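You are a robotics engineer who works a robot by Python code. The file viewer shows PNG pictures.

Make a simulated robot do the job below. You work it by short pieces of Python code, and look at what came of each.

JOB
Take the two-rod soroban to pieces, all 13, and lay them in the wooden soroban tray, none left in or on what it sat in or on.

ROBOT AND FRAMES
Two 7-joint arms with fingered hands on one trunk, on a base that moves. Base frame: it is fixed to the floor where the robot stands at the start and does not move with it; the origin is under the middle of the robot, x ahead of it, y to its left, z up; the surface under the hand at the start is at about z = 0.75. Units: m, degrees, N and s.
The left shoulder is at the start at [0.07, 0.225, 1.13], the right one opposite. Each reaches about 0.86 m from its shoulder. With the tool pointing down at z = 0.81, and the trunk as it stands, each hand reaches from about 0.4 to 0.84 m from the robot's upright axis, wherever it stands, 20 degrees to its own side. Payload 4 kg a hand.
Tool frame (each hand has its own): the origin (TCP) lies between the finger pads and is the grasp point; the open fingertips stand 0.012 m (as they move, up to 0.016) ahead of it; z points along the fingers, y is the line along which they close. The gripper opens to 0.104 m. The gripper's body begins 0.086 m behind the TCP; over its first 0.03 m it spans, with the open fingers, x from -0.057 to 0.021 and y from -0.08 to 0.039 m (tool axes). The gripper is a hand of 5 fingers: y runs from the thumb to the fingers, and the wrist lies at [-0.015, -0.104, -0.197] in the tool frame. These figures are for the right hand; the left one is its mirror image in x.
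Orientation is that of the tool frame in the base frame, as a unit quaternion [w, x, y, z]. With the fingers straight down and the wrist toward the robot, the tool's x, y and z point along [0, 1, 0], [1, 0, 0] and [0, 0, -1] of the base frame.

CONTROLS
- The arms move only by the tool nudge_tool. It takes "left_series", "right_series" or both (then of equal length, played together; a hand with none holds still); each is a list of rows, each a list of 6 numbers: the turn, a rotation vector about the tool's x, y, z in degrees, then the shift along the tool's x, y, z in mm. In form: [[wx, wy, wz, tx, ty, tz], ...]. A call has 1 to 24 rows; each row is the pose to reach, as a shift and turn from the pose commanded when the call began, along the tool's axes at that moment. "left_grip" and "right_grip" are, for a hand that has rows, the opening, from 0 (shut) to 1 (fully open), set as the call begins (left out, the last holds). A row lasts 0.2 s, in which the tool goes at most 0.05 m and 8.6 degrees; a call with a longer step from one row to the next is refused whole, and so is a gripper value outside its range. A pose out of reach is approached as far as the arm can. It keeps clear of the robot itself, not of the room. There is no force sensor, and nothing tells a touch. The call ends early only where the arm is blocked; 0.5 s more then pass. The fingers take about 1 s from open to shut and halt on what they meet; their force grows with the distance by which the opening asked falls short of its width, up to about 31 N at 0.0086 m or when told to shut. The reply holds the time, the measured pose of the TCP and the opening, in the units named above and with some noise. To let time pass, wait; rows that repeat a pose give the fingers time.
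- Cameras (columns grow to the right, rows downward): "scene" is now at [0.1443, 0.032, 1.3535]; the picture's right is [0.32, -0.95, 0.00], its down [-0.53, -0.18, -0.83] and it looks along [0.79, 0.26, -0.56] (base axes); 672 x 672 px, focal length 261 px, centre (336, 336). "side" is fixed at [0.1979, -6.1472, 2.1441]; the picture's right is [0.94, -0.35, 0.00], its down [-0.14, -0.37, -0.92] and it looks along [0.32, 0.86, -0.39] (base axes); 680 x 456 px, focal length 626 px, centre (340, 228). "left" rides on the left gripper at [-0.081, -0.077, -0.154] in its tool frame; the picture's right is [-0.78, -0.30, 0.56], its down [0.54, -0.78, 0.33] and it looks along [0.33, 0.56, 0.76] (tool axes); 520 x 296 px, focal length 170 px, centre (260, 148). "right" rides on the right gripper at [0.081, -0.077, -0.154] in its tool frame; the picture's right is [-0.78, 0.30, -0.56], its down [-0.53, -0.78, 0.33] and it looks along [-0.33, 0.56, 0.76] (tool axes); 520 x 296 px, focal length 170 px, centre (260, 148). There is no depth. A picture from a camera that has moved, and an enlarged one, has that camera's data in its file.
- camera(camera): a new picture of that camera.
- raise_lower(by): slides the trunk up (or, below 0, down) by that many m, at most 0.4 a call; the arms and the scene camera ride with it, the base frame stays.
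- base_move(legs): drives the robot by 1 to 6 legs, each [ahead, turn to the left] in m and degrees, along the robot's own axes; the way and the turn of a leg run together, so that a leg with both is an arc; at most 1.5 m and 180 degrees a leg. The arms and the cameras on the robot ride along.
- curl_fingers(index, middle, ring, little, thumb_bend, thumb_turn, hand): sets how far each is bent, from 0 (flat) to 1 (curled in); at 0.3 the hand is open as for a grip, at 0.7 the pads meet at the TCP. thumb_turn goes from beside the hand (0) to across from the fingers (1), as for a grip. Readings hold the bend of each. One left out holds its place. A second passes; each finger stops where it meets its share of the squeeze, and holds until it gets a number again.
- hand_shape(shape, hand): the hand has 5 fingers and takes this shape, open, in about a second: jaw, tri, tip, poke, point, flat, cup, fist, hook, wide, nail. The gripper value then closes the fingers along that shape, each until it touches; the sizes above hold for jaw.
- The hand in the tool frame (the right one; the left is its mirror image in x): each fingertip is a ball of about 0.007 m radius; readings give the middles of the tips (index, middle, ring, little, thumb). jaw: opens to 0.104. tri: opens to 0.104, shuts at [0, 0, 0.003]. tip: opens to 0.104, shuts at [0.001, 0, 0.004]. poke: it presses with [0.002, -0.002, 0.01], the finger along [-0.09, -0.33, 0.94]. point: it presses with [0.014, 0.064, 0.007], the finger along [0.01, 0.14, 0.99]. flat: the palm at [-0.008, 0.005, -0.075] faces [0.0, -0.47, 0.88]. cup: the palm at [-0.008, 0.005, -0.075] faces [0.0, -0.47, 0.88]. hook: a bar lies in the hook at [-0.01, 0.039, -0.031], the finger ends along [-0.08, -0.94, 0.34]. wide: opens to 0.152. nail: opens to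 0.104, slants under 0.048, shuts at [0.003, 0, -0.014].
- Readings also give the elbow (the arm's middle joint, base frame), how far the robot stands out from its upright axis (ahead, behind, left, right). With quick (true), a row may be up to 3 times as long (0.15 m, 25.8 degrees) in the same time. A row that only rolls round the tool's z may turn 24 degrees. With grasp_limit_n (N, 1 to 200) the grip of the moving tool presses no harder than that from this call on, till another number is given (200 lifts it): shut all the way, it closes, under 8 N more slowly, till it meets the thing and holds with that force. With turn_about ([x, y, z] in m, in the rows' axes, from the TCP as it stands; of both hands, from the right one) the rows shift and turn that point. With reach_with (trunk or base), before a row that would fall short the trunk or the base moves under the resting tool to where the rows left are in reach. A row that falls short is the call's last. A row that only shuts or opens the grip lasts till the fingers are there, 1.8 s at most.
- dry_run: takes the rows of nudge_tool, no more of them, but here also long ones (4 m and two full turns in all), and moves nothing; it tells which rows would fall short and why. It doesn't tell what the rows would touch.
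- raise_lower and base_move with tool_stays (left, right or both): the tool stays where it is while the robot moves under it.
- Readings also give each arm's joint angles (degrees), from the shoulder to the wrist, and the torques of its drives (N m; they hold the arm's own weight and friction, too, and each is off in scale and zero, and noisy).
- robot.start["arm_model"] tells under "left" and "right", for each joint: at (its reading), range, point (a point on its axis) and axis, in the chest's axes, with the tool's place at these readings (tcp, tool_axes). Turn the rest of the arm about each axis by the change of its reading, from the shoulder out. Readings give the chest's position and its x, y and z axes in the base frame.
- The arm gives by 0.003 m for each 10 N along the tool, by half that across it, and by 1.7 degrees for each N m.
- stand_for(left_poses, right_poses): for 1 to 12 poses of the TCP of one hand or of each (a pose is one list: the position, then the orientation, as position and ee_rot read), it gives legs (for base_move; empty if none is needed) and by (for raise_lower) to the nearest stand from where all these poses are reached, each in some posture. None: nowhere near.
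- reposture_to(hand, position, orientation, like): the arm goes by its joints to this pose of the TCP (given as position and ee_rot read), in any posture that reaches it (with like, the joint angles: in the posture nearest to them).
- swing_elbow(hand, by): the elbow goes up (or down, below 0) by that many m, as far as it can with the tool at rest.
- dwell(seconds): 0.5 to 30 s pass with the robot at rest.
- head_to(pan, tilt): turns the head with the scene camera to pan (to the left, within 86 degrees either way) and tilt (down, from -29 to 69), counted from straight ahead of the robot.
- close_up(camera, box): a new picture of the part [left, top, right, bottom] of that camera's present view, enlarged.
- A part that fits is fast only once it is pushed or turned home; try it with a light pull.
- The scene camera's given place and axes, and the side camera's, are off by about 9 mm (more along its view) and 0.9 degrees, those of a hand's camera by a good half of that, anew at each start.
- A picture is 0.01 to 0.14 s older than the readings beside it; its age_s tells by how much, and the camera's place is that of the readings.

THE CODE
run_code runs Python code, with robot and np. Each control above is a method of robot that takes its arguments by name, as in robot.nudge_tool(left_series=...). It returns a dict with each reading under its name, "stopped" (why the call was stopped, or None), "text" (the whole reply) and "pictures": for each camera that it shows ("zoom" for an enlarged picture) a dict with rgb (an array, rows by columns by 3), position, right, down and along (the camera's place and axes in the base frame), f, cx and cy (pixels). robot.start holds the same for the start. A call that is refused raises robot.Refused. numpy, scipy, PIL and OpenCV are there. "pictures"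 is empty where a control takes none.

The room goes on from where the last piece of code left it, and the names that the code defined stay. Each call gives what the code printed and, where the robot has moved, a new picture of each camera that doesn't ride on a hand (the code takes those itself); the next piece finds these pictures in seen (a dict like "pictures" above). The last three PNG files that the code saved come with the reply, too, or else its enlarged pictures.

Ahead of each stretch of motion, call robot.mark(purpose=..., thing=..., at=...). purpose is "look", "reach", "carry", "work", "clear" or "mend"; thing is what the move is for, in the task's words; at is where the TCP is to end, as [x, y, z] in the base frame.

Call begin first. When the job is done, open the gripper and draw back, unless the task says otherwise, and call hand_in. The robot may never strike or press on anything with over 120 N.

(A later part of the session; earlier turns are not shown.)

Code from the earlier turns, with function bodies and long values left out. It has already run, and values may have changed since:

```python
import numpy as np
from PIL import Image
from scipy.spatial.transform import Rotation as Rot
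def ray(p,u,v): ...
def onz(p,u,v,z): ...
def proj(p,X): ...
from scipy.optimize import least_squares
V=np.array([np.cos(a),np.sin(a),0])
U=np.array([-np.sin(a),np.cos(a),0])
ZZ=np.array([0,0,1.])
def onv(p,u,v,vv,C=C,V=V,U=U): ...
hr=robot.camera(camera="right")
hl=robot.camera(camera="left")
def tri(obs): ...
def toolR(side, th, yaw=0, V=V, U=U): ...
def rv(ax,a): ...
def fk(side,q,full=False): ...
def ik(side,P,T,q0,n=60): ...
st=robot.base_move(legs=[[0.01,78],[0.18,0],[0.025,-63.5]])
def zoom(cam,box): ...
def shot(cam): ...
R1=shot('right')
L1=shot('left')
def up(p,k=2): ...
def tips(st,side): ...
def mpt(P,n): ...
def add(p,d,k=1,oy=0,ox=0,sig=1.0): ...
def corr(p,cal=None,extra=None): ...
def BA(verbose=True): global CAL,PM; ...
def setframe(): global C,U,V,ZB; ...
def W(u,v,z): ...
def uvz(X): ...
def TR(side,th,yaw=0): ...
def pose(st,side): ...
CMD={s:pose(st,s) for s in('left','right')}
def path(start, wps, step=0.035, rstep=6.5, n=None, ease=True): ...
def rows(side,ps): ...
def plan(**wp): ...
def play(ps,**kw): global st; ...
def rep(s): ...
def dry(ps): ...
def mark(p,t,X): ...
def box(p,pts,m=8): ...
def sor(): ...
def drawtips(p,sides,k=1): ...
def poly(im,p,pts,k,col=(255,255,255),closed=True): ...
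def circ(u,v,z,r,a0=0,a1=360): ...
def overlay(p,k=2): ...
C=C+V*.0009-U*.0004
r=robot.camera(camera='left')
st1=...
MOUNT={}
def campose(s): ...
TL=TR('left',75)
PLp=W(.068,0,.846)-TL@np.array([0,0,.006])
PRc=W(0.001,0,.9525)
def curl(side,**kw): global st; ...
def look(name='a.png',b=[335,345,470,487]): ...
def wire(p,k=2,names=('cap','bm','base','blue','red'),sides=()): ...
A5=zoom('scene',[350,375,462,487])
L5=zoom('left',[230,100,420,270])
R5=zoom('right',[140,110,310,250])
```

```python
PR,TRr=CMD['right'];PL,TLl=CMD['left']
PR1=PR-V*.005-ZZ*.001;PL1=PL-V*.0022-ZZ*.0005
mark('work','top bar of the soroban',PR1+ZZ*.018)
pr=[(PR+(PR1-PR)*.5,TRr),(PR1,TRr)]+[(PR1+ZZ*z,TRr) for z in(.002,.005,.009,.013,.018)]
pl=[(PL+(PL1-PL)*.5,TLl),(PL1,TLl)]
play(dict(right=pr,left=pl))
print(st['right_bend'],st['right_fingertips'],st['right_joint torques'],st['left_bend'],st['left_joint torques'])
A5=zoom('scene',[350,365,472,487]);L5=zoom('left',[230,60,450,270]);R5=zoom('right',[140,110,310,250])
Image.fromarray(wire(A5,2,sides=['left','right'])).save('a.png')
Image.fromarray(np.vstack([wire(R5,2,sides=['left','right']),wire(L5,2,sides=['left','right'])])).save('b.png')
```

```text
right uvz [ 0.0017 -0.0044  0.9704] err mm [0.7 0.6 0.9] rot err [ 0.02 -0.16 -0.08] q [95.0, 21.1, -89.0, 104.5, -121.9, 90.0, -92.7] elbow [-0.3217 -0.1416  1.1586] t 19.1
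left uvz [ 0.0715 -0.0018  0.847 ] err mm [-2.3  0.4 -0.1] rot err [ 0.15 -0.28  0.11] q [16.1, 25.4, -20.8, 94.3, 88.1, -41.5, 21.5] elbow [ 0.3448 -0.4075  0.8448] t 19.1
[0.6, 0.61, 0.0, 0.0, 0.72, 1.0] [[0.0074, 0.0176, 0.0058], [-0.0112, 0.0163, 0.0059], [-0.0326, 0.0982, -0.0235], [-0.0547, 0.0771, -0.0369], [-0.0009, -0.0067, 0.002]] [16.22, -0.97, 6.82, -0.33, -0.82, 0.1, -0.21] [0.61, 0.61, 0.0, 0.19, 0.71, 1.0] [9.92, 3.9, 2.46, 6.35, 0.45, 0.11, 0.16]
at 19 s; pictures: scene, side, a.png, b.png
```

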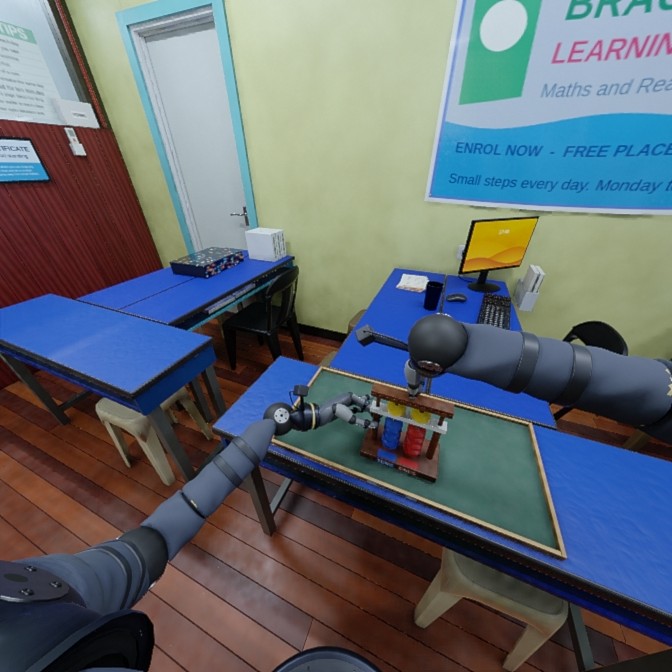

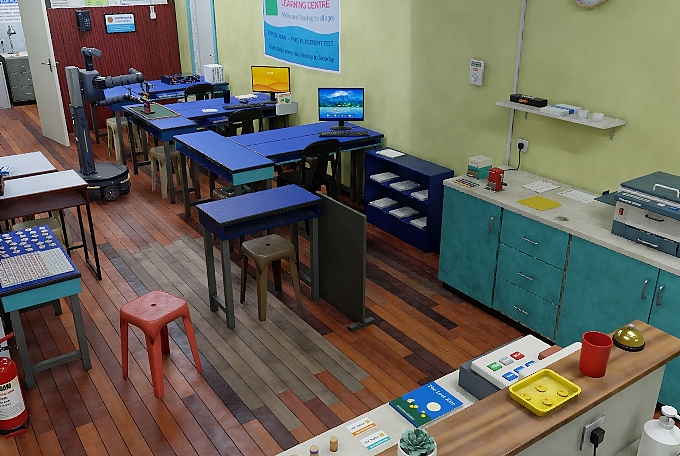

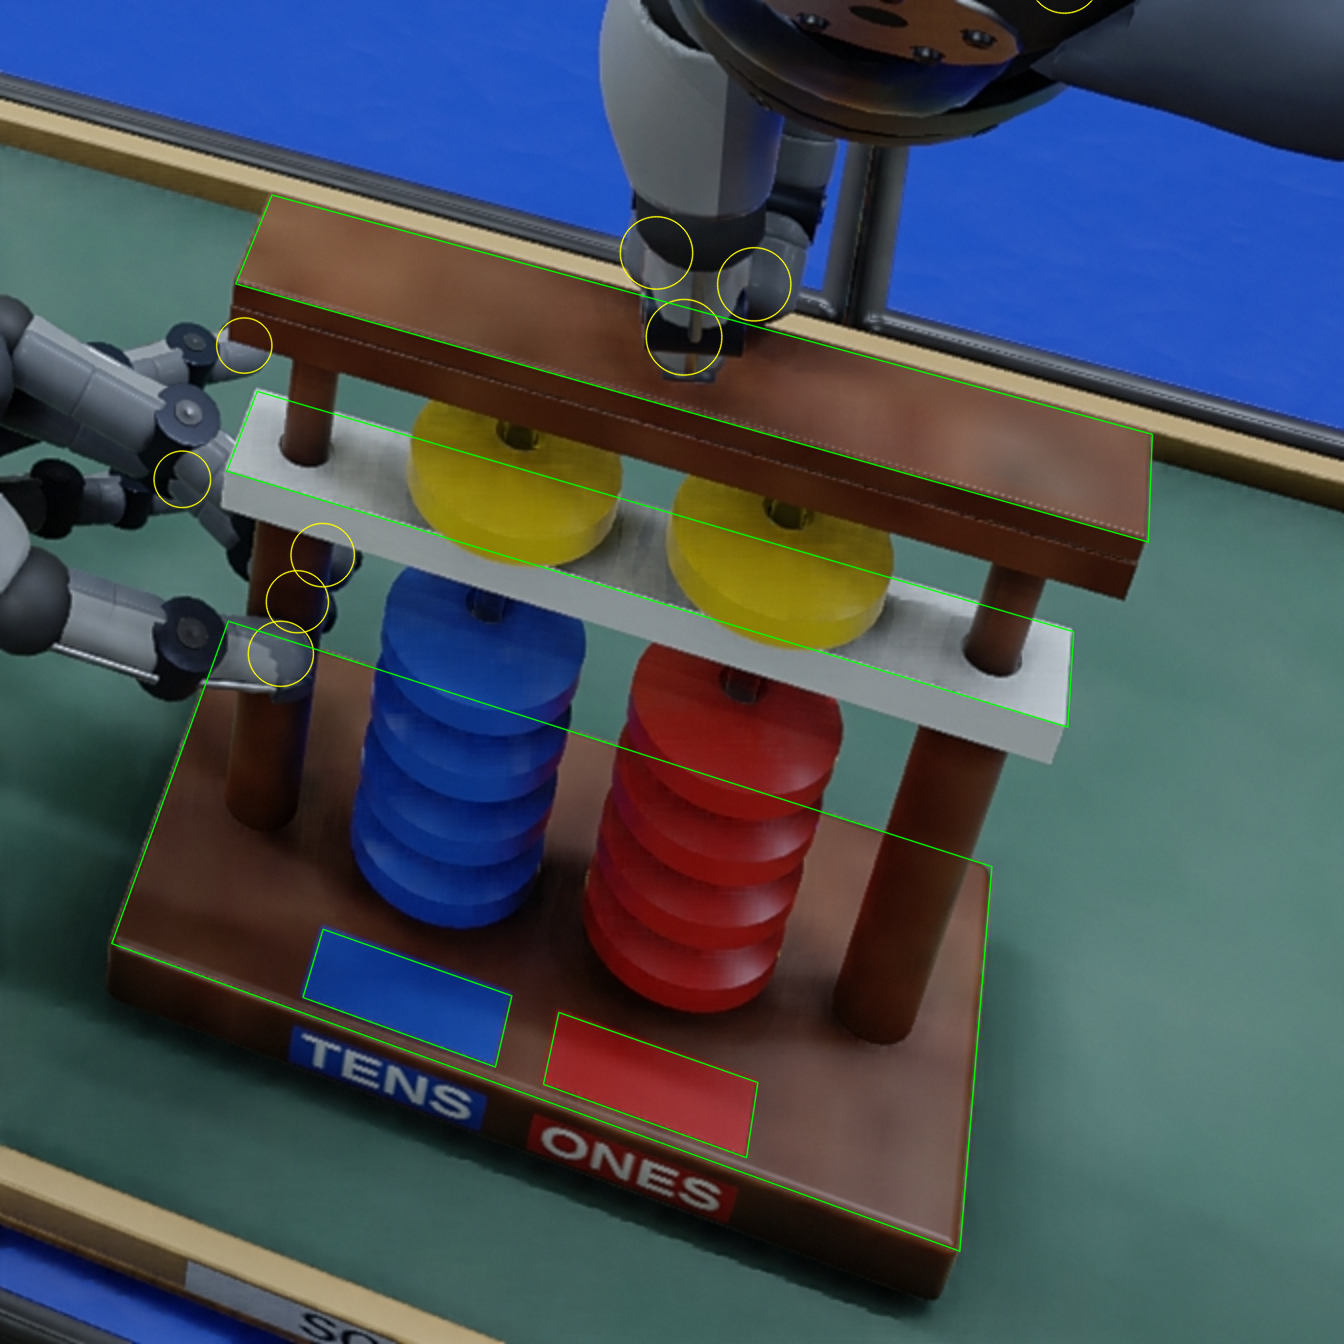

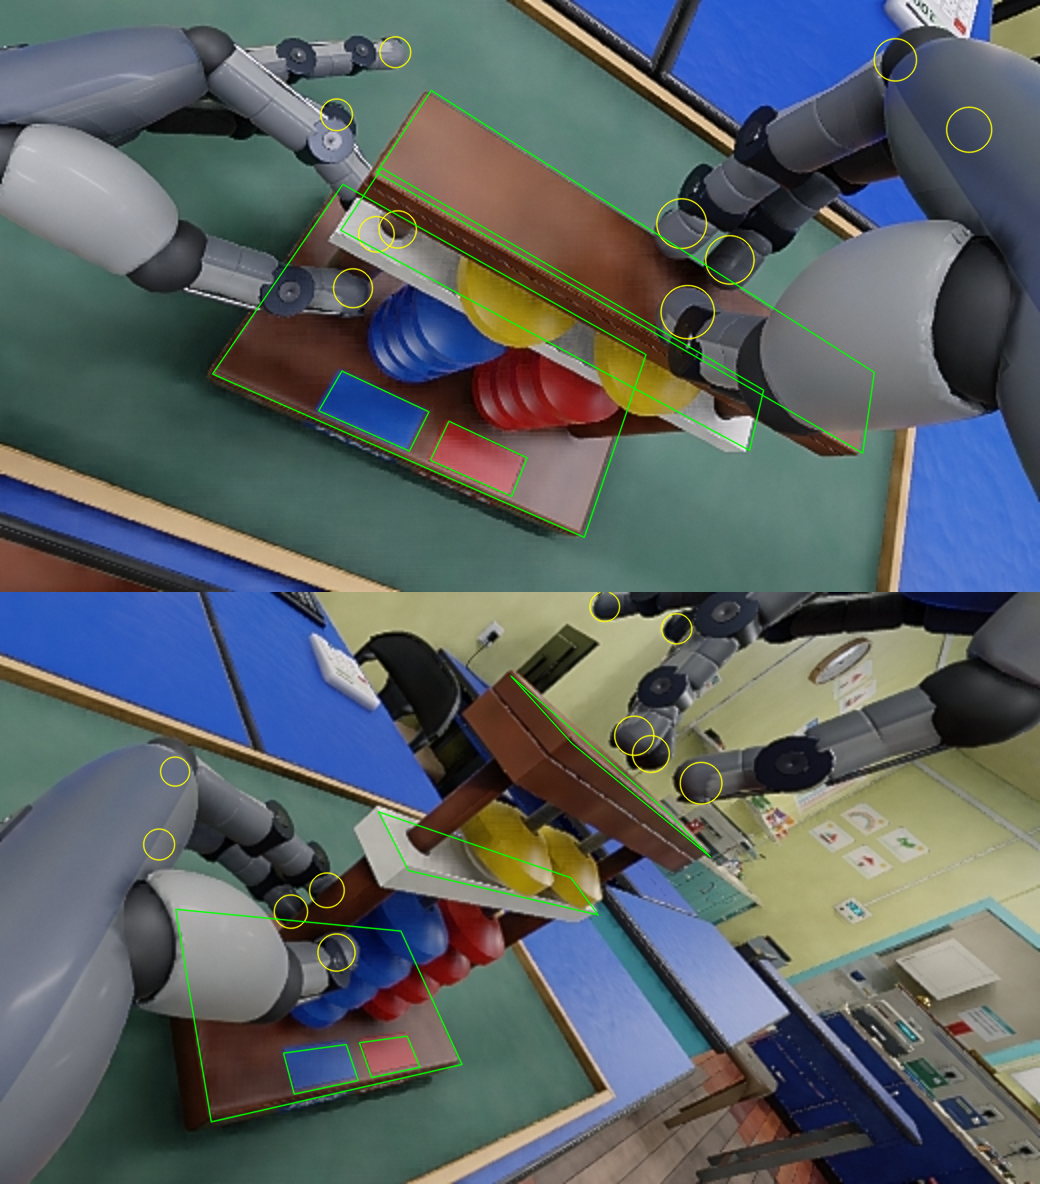

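```python
L6=zoom('left',[315,70,410,165]);R6=zoom('right',[165,120,300,230]);A6=zoom('scene',[385,365,465,435])
Image.fromarray(np.vstack([up(L6),drawtips(R6,['right'],2)])).save('a.png')
Image.fromarray(drawtips(A6,['right'],1)).save('b.png')
```

```text
at 19 s; pictures: a.png, b.png
```

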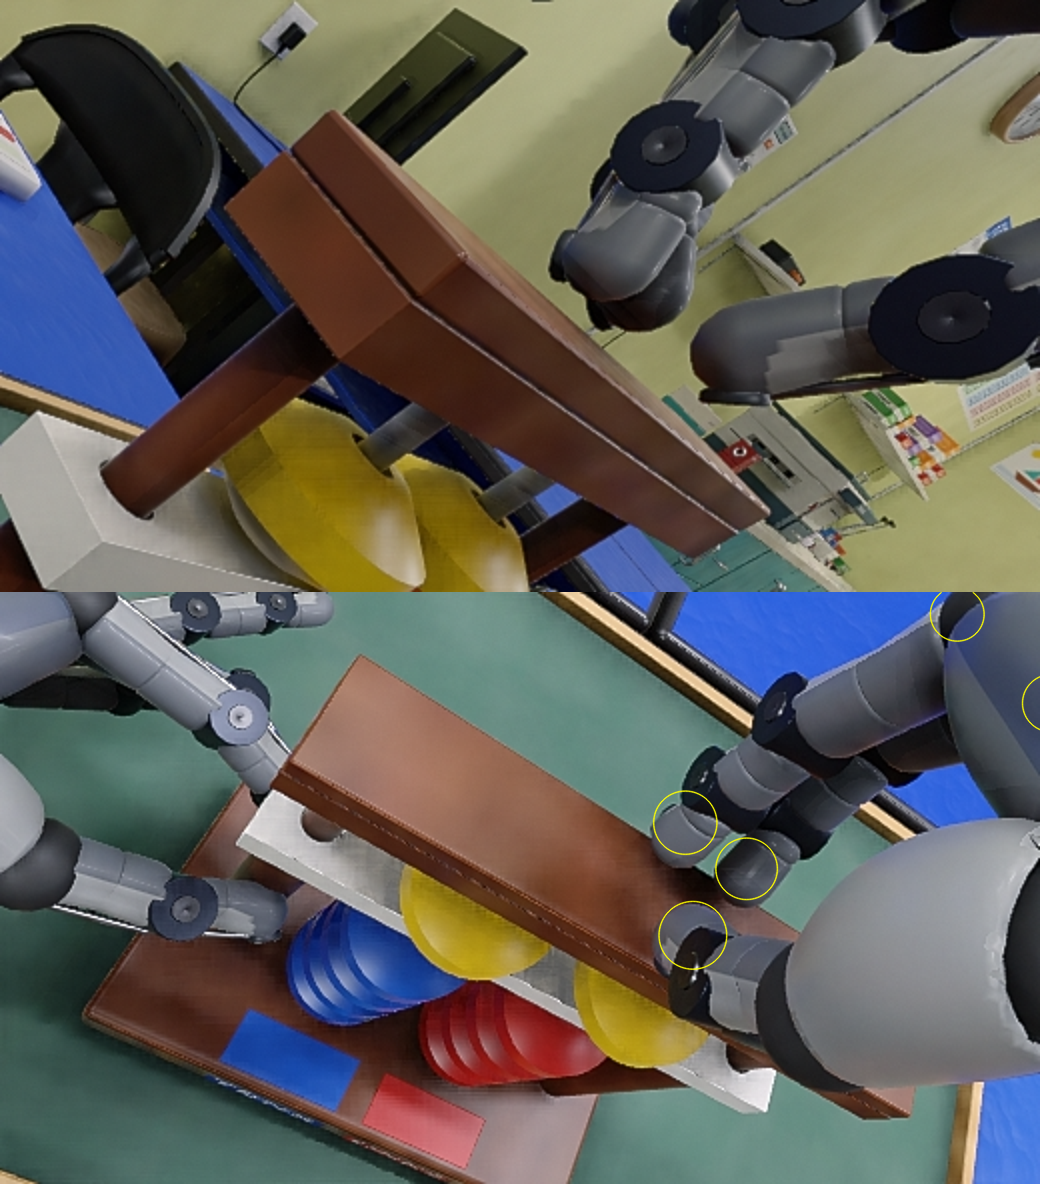

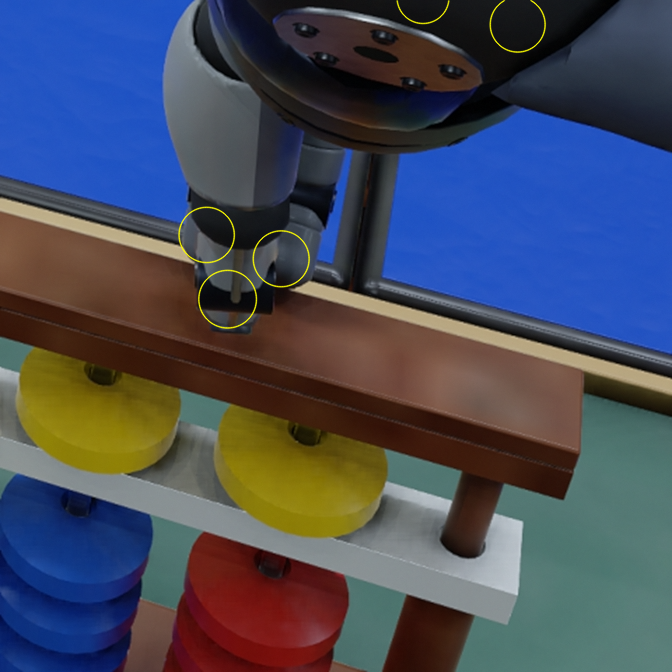

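```python
PRc=W(0.001,-0.001,.938)
mark('mend','top bar of the soroban',PRc)
curl('right',index=.43,middle=.43,thumb_bend=.46)
play(plan(right=[(PRc,TR('right',0),.015)]),grasp_limit_n=200)
curl('right',index=.75,middle=.75,thumb_bend=.68)
stG=st
print(st['right_joint torques'],st['left_joint torques'])
A5=zoom('scene',[350,365,472,487]);L5=zoom('left',[300,60,450,200]);R5=zoom('right',[140,110,310,250])
Image.fromarray(wire(A5,1,sides=['left','right'])).save('a.png')
Image.fromarray(np.vstack([wire(R5,2,sides=['right']),wire(L5,2,sides=['right'])])).save('b.png')
```

```text
right stopped None bend [0.45, 0.44, 0.0, 0.0, 0.5, 1.0] open 0.0641 t 20.4
 tips [[0.0056, 0.0396, 0.0044], [-0.0113, 0.042, 0.0039], [-0.0326, 0.0982, -0.0235], [-0.0547, 0.0771, -0.0369], [-0.0058, -0.0385, 0.0033]]
 uvz [[0.0071, 0.0354, 0.9659], [-0.0098, 0.0378, 0.9664], [-0.0042, -0.0427, 0.9668]]
right uvz [ 0.0008 -0.0011  0.9385] err mm [-0.2 -0.1  0.5] rot err [ 0.02 -0.16 -0.08] q [92.2, 21.1, -91.4, 104.2, -125.2, 87.6, -91.5] elbow [-0.3255 -0.1406  1.1433] t 21.9
right stopped None bend [0.63, 0.64, 0.0, 0.0, 0.39, 1.0] open 0.0206 t 23.1
 tips [[0.0076, 0.0169, 0.0033], [-0.0122, 0.0172, 0.0021], [-0.0326, 0.0982, -0.0235], [-0.0538, 0.0769, -0.038], [0.0007, -0.0178, 0.0051]]
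 uvz [[0.0091, 0.0157, 0.9337], [-0.0107, 0.0161, 0.9349], [0.0022, -0.019, 0.9319]]
[18.16, -2.11, 8.61, 0.74, -1.27, -0.24, -0.15] [10.43, 3.92, 2.97, 6.01, 0.4, 0.35, 0.12]
at 23 s; pictures: scene, side, a.png, b.png
```

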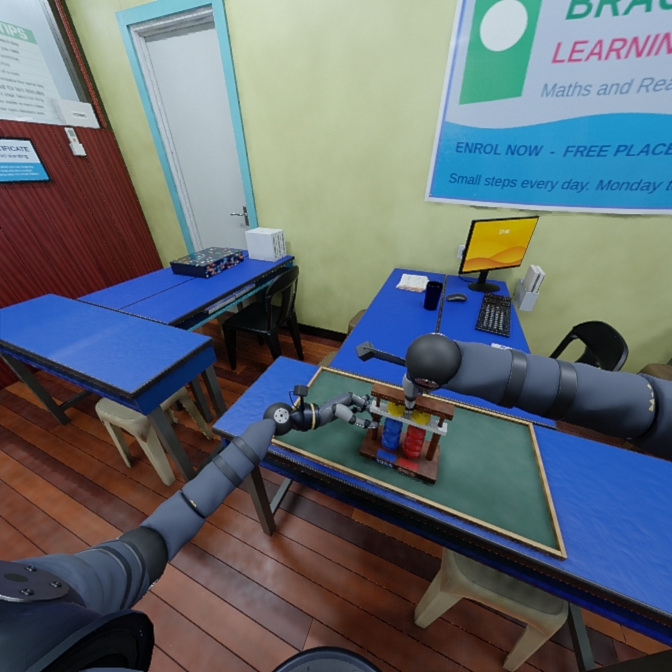

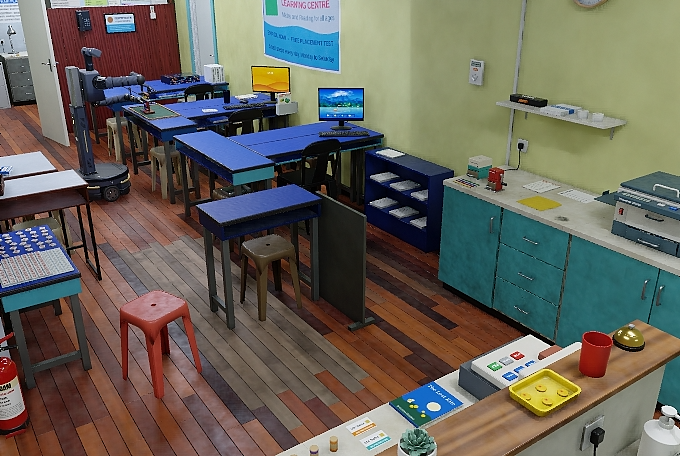

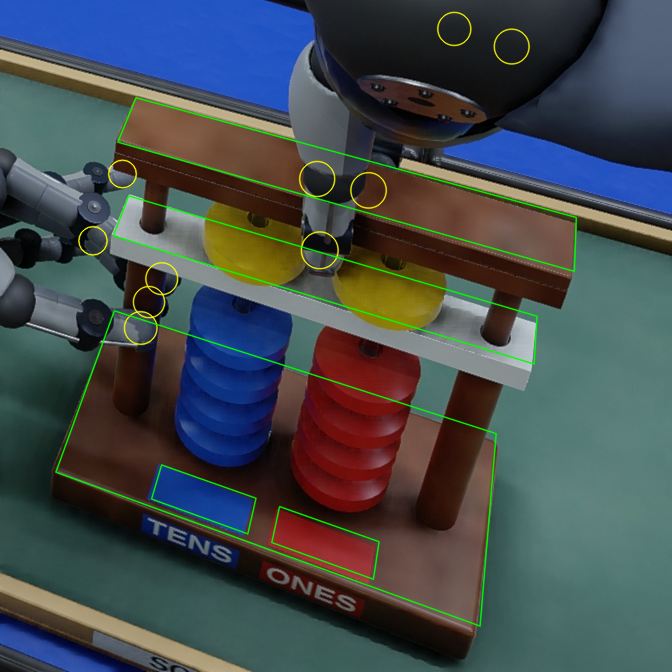

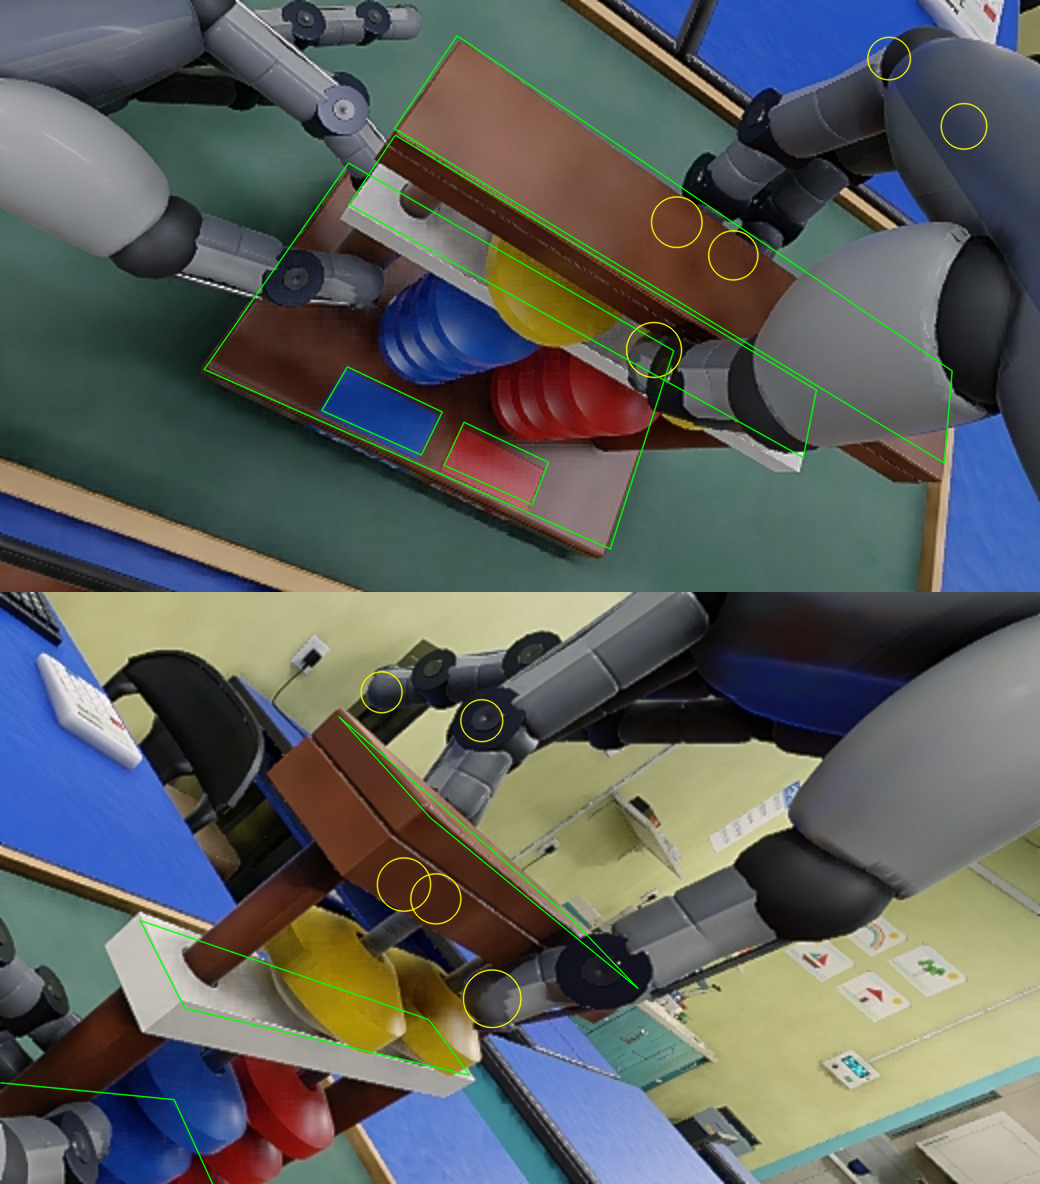

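```python
def force(side,s0,s1):
    q=s1[side+'_joint angles'];p,t,pts,axs=fk(side,q,True);J=np.cross(axs,p-pts)
    d=np.array(s1[side+'_joint torques'])-np.array(s0[side+'_joint torques'])
    F=np.linalg.lstsq(J,-d,rcond=None)[0];F=np.array(s1['chest axes']).T@F
    return np.round([F@U,F@V,F[2]],1)
PR,TRr=CMD['right']
mark('work','top bar of the soroban',PR+ZZ*.014)
play(dict(right=[(PR+ZZ*z,TRr) for z in(.003,.007,.011,.014)]))
def status():
    for s in('right','left'): print(s,'F on hand',force(s,stG,st),st[s+'_bend'],st[s+'_opening'],uvz(tips(st,s))[[0,1,4]].round(4).tolist())
status()
def look2():
    A5=zoom('scene',[350,365,472,487]);L5=zoom('left',[280,40,470,230]);R5=zoom('right',[140,110,310,250])
    Image.fromarray(wire(A5,1,sides=['left','right'])).save('a.png')
    Image.fromarray(np.vstack([wire(R5,2,sides=['right']),wire(L5,2,sides=['right'])])).save('b.png')
look2()
```

```text
right uvz [ 0.0023 -0.001   0.9528] err mm [ 1.3 -0.   0.8] rot err [ 0.09 -0.07 -0.08] q [93.5, 21.1, -90.4, 104.2, -123.7, 88.6, -92.0] elbow [-0.3206 -0.1427  1.1494] t 24.4
right F on hand [ 0.7 -2.7  4.1] [0.72, 0.73, 0.0, 0.0, 0.76, 0.98] 0.0 [[0.0094, 0.0047, 0.9542], [-0.0086, 0.0032, 0.9578], [0.0092, -0.0048, 0.9505]]
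left F on hand [ 0.5 -1.1  1.2] [0.61, 0.61, 0.0, 0.18, 0.71, 1.0] 0.0107 [[0.0664, 0.012, 0.8529], [0.0708, 0.0129, 0.8342], [0.0691, -0.0126, 0.8472]]
at 24 s; pictures: scene, side, a.png, b.png
```

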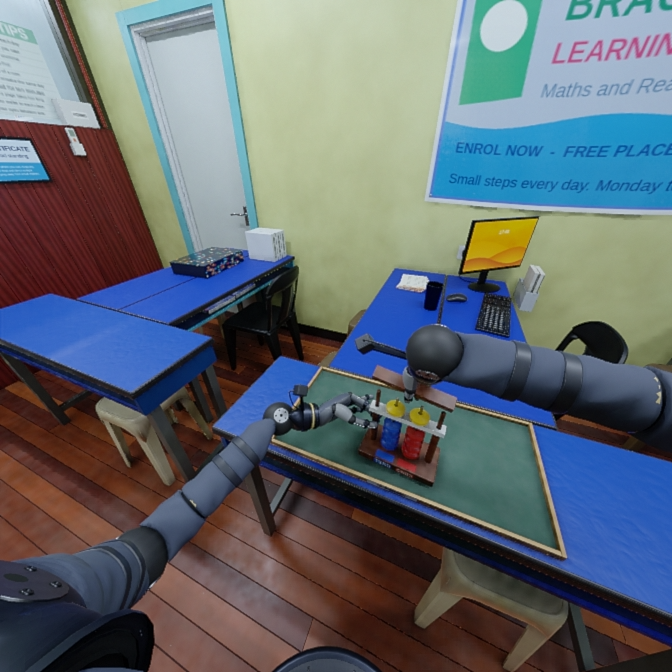

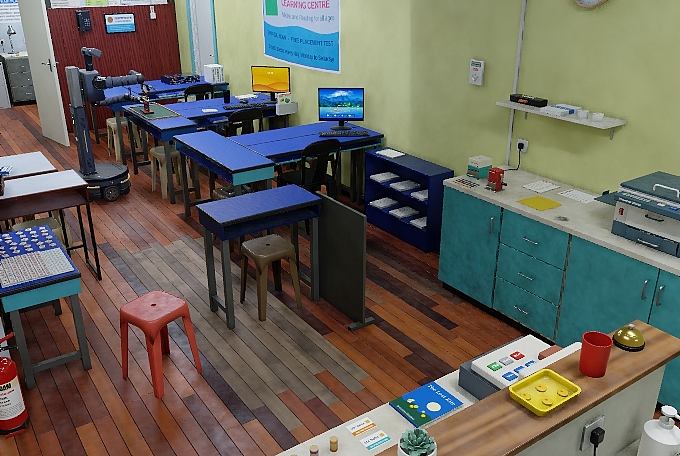

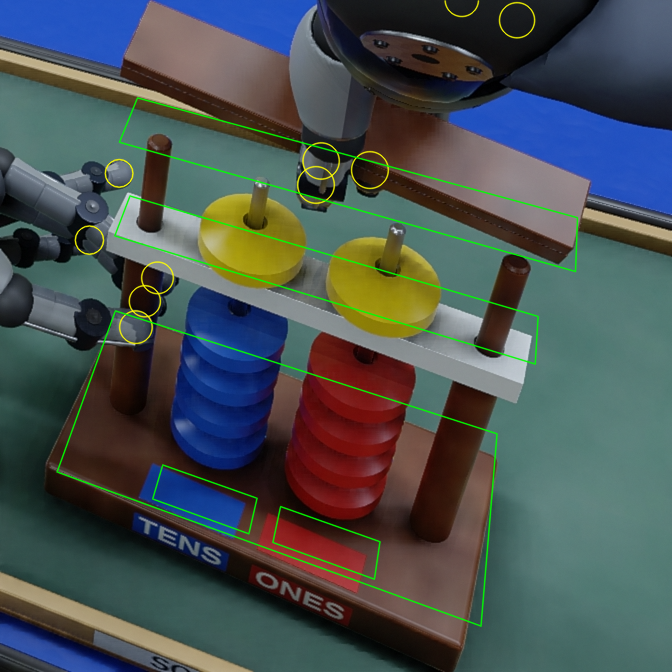

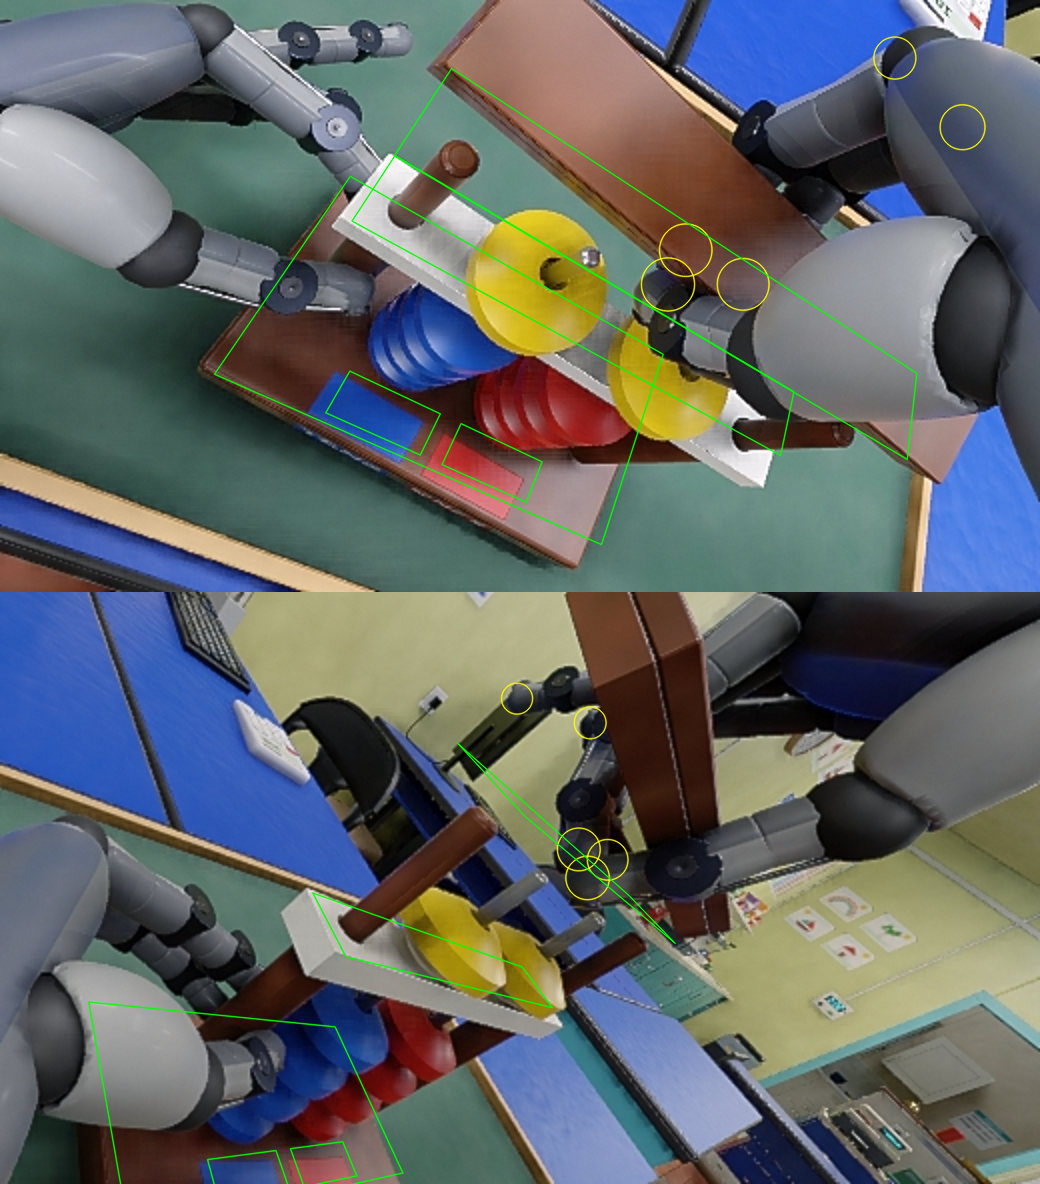

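```python
A7=zoom('scene',[355,345,467,457]);L7=zoom('left',[330,30,520,200]);R7=zoom('right',[150,85,350,255])
Image.fromarray(drawtips(A7,['right'],2)).save('a.png')
Image.fromarray(np.vstack([drawtips(R7,['right'],2),drawtips(L7,['right'],2)])).save('b.png')
print(A7['age_s'],st['right_fingertips'])
```

```text
0.024 [[0.0071, 0.0057, -0.0014], [-0.0109, 0.0043, -0.005], [-0.0326, 0.0982, -0.0235], [-0.053, 0.0763, -0.0362], [0.0069, -0.0038, 0.0023]]
at 24 s; pictures: a.png, b.png
```

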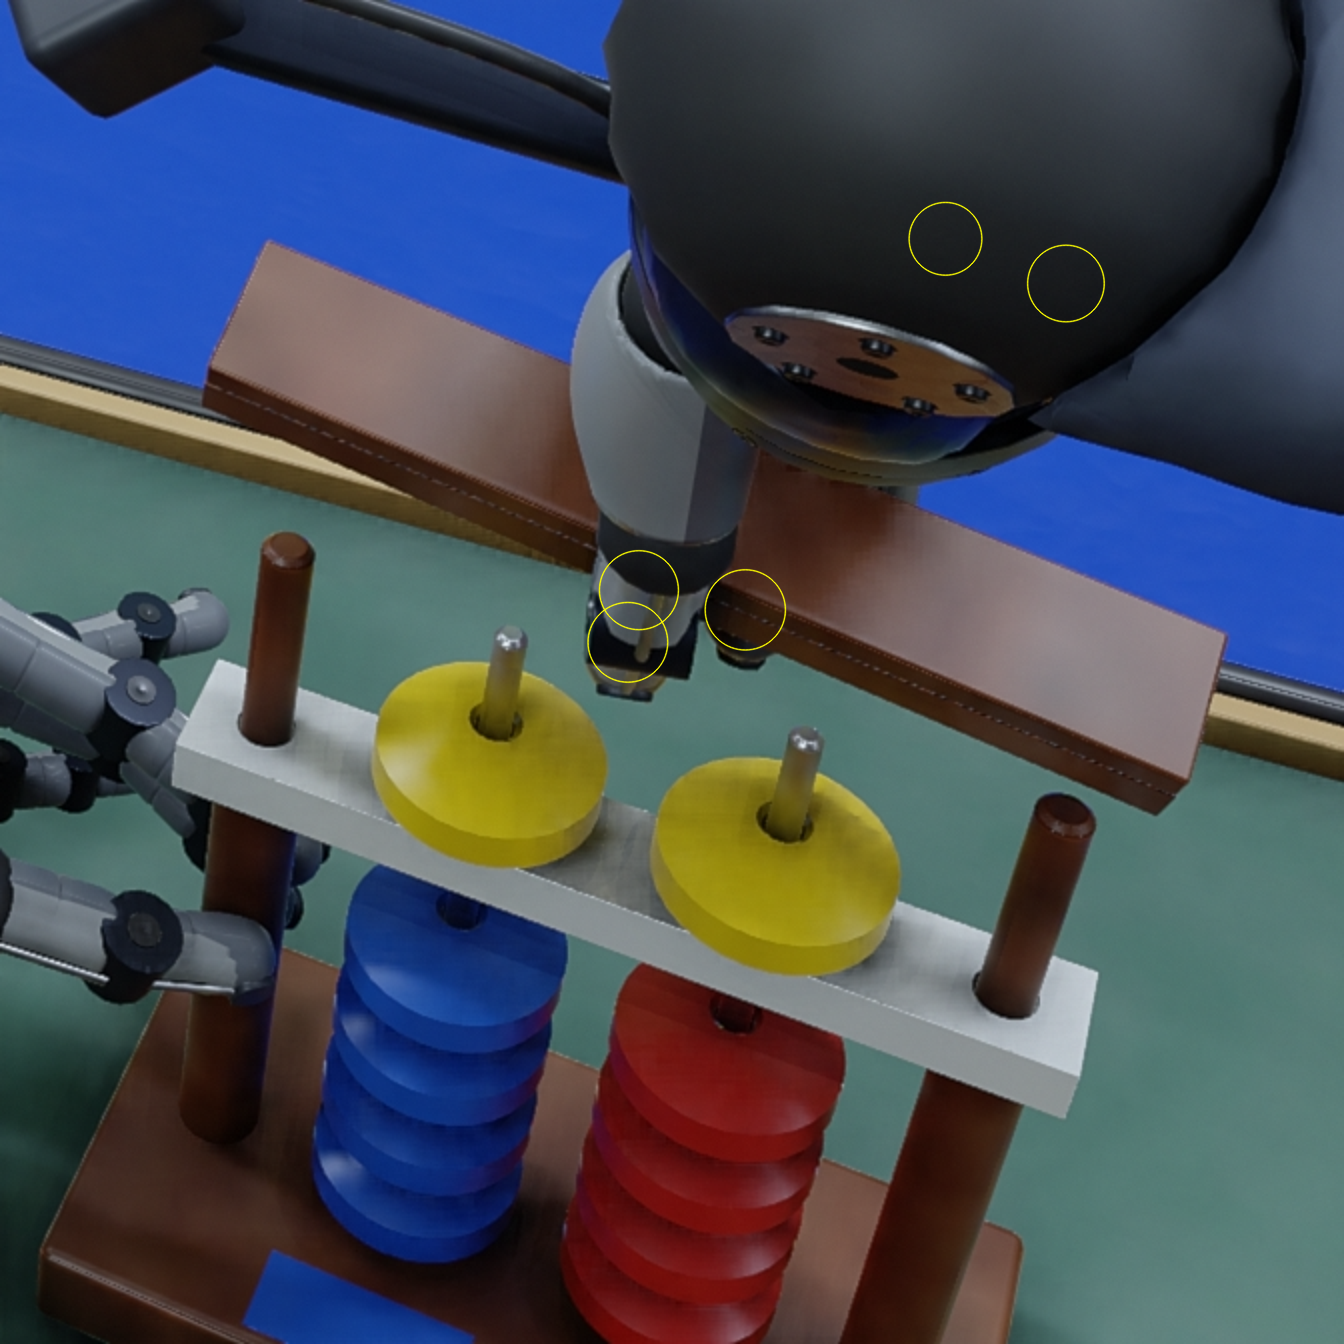

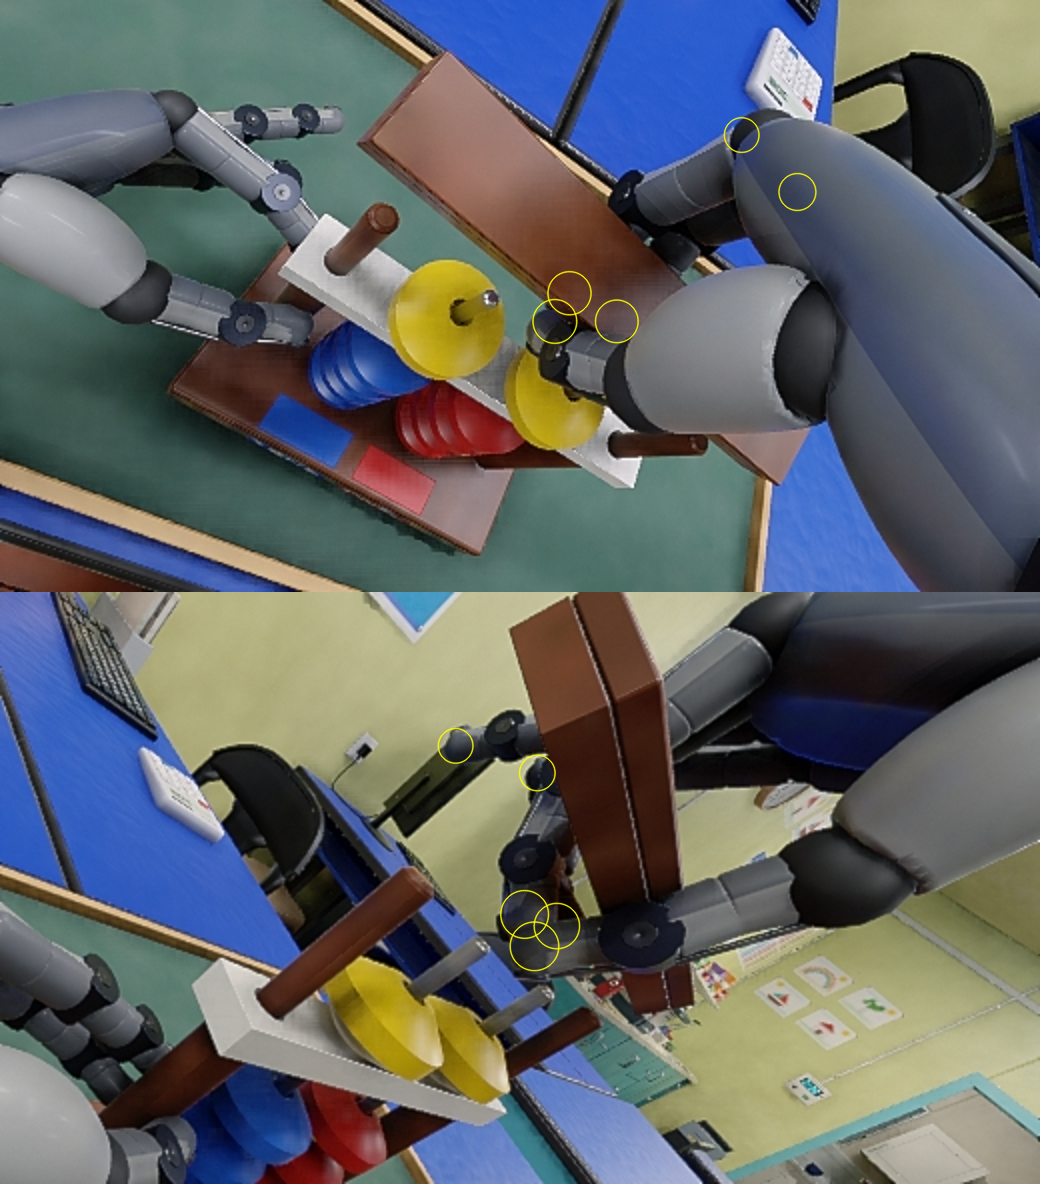

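```python
def fitrigid(obs,x0,planar=False):
    # obs: (view, local xyz(u,v,z), px,py); pose in uvz frame
    def un(x):
        if planar: return np.array([x[0],x[1],0]),rv(ZZ,x[2])
        return x[:3],Rot.from_rotvec(x[3:]).as_matrix()
    def res(x):
        t,R=un(x);r=[]
        for p,l,a,b in obs:
            l=np.array(l);X=R@(U*l[0]+V*l[1]+ZZ*l[2])+C+U*t[0]+V*t[1]+ZZ*t[2];q=corr(p)
            r+=list((proj(q,X)-[a,b])*((X-q['position'])@q['along'])/q['f']*1000)
        return np.array(r)
    s=least_squares(res,x0,x_scale=1e-3,loss='soft_l1');print('rms mm',np.sqrt(np.mean(s.fun**2)).round(2));return un(s.x)
def bx(L,Wd,H): return {f+l+b:((L if l=='L' else -L),(-Wd if f=='F' else Wd),(-H if b else H)) for f in'FB' for l in'LR' for b in('','b')}
CB=bx(.0838,.0135,.008)
o=[(A7,CB[k],a/2,b/2) for k,(a,b) in dict(BL=(268,240),FL=(210,372),FLb=(202,405),BR=(1228,636),FR=(1188,783),FRb=(1158,814)).items()]
o+=[(R7,CB[k],a/2,b/2) for k,(a,b) in dict(BL=(447,52),FL=(371,144),FLb=(358,144),FR=(780,485)).items()]
o+=[(L7,CB[k],a/2,(b-592)/2) for k,(a,b) in dict(BLb=(511,630),FLb=(543,735),FL=(664,679),FR=(695,1006),FRb=(633,1012)).items()]
tc,Rc=fitrigid(o,[0,0,.975,0,0,0]);w=Rot.from_matrix(Rc).as_rotvec();print('cap',tc,'rot about u,v,z',np.degrees([w@U,w@V,w[2]]))
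for n,ob in dict(lpost=[(A7,287/2,547/2),(R7,192,107),(L7,210,145)],lrod=[(A7,255,318.5),(R7,245,148.5),(L7,240,177)],rrod=[(A7,403,370),(L7,273.5,201)],rpost=[(A7,532,406),(L7,296,212)]).items():
    X,e=tri([(corr(p),a,b) for p,a,b in ob]);print(n,uvz(X),e)
```

```text
rms mm 0.65
cap [ 0.0033 -0.0007  0.979 ] rot about u,v,z [-23.6571   6.7948  -5.0418]
lpost [ 0.0712 -0.0011  0.9457] [0.7, 0.5, 0.2]
lrod [ 0.0292 -0.0042  0.9421] [0.8, 0.9, 0.3]
rrod [-0.023  -0.0082  0.9425] [0.2, 0.2]
rpost [-0.0648 -0.0107  0.9454] [0.2, 0.2]
at 24 s; pictures: none, as the robot has not moved
```

```python
X=W(.31,.212,.76);ims=[];TZ=[]
for cam,m in(('scene',14),('right',22),('left',30)):
    p=shot(cam);x=proj(corr(p),X);print(cam,x)
    z=zoom(cam,[max(0,x[0]-m),max(0,x[1]-m),x[0]+m,x[1]+m]);TZ.append(z)
    im=z['rgb'].copy();print(im.shape)
    ims.append(im)
can=np.zeros((672,672+520,3),np.uint8);can[:,:672]=ims[0];can[:296,672:]=ims[1];can[336:632,672:]=ims[2]
Image.fromarray(can).save('a.png')
```

```text
scene [322.7201 369.7191]
(672, 672, 3)
right [128.1319  36.5089]
(296, 520, 3)
left [ 8.5083 39.2525]
(296, 520, 3)
at 24 s; pictures: a.png
```

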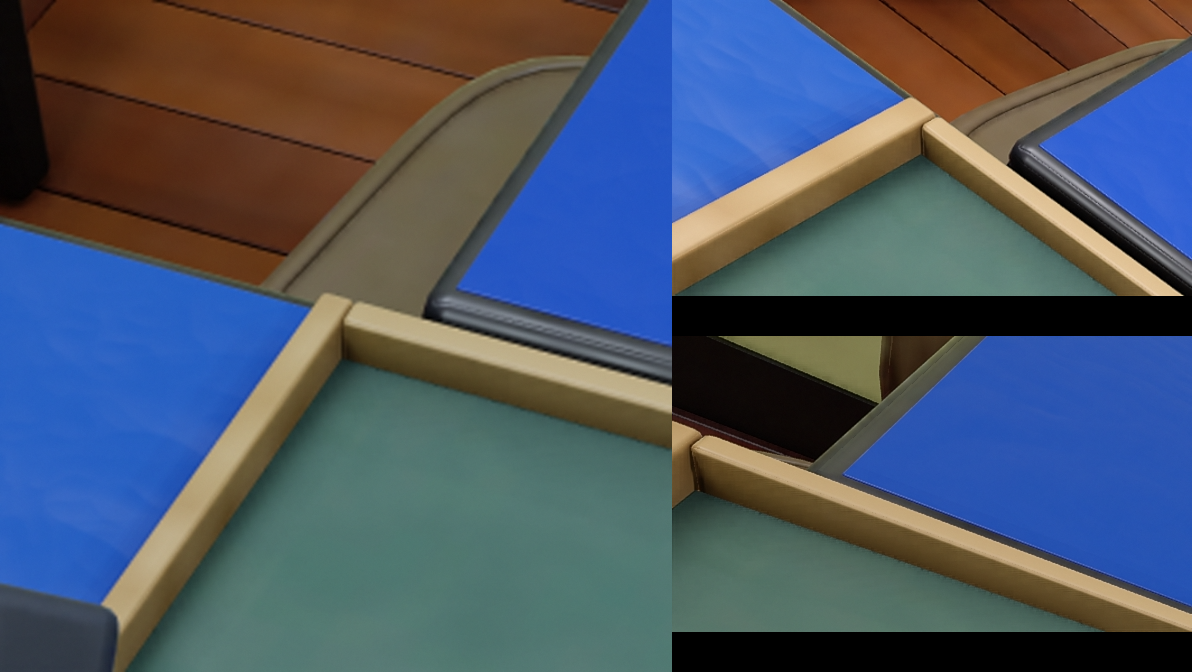

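```python
for n,o in dict(floor=[(345,359),(922-672,154),(696-672,490-336)],top=[(344,318),(922-672,125),(692-672,445-336)]).items():
    X,e=tri([(corr(p),a,b) for p,(a,b) in zip(TZ,o)]);print(n,uvz(X),e)
PR,TRr=CMD['right']
ps=plan(right=[(W(-.02,.03,.985),TRr),(W(-.15,.13,.96),TRr),(W(-.195,.16,.83),TRr),(W(-.195,.16,.7725),TRr,.02)])
dry(ps);print(np.array([uvz(p[0]) for p in ps['right']]))
```

```text
floor [0.3107 0.209  0.7593] [1.4, 0.5, 0.9]
top [0.3104 0.2092 0.7704] [1.0, 0.4, 0.6]
{'right': 16} every row is in reach
right fingertips at the last pose, as now bent (base frame): [[0.783, 0.221, 0.774], [0.786, 0.203, 0.778], [0.882, 0.204, 0.797], [0.866, 0.179, 0.809], [0.774, 0.218, 0.771]]
[[-0.0042  0.0079  0.9648]
 [-0.0159  0.0248  0.9835]
 [-0.0347  0.0455  0.9844]
 [-0.0609  0.0678  0.9817]
 [-0.0905  0.0896  0.9772]
 [-0.1192  0.1093  0.9711]
 [-0.1424  0.1249  0.9637]
 [-0.158   0.1355  0.9522]
 [-0.1721  0.145   0.9254]
 [-0.1843  0.153   0.8897]
 [-0.1925  0.1584  0.854 ]
 [-0.195   0.16    0.8267]
 [-0.195   0.16    0.8059]
 [-0.195   0.16    0.7877]
 [-0.195   0.16    0.7767]
 [-0.195   0.16    0.7725]]
at 24 s; pictures: scene, side
```

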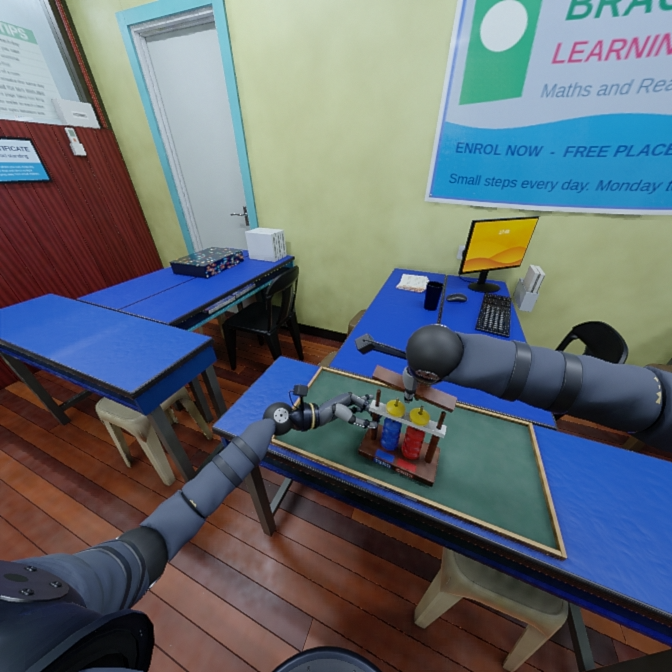

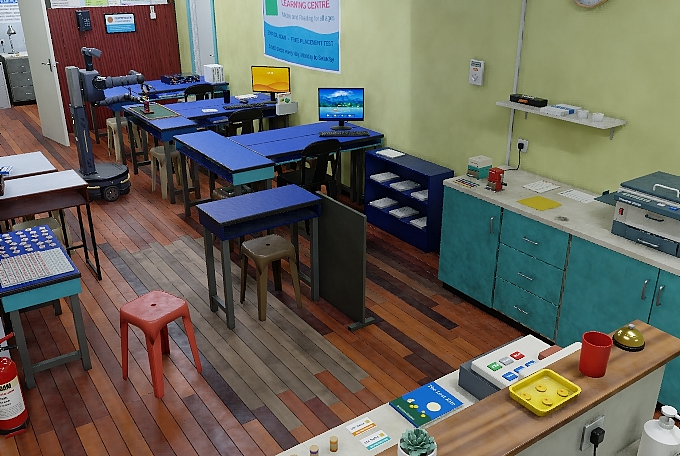

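```python
ZF=.760
ps=plan(right=[(W(-.008,.018,.985),TRr,.02),(W(-.15,.125,.965),TRr,.03),(W(-.195,.158,.83),TRr,.03),(W(-.195,.158,ZF+.0145),TRr,.02)])
mark('carry','top bar of the soroban',ps['right'][-1][0])
play(ps)
print(st['right_bend'],st['right_fingertips'])
def around(cam,X,m):
    p=shot(cam);x=proj(corr(p),X);h,w=p['rgb'].shape[:2];my=m*h/w
    cx=np.clip(x[0],m,w-m);cy=np.clip(x[1],my,h-my)
    return zoom(cam,[cx-m,cy-my,cx+m,cy+my])
def view3(X,name='a.png',ms=56,mr=110,ml=110,XL=None,XR=None,sides=()):
    A=around('scene',X,ms);R=around('right',X if XR is None else XR,mr);L=around('left',X if XL is None else XL,ml)
    can=np.zeros((672,672+520,3),np.uint8);can[:,:672]=drawtips(A,sides);can[:296,672:]=drawtips(R,sides);can[336:632,672:]=drawtips(L,sides)
    Image.fromarray(can).save(name);return A,R,L
_=view3(W(-.195,.158,.79),mr=130,ml=50)
```

```text
right uvz [-0.1931  0.1555  0.7741] err mm [ 1.9 -2.5 -0.4] rot err [ 0.09 -0.07 -0.08] q [75.2, 35.5, -94.0, 73.0, -130.6, 50.6, -121.0] elbow [-0.3981 -0.1816  1.0568] t 28.4
[0.72, 0.73, 0.0, 0.0, 0.76, 0.98] [[0.0085, 0.006, -0.0009], [-0.0109, 0.0043, -0.005], [-0.0326, 0.0982, -0.0235], [-0.0539, 0.0762, -0.0375], [0.0069, -0.0038, 0.0023]]
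at 28 s; pictures: scene, side, a.png
```

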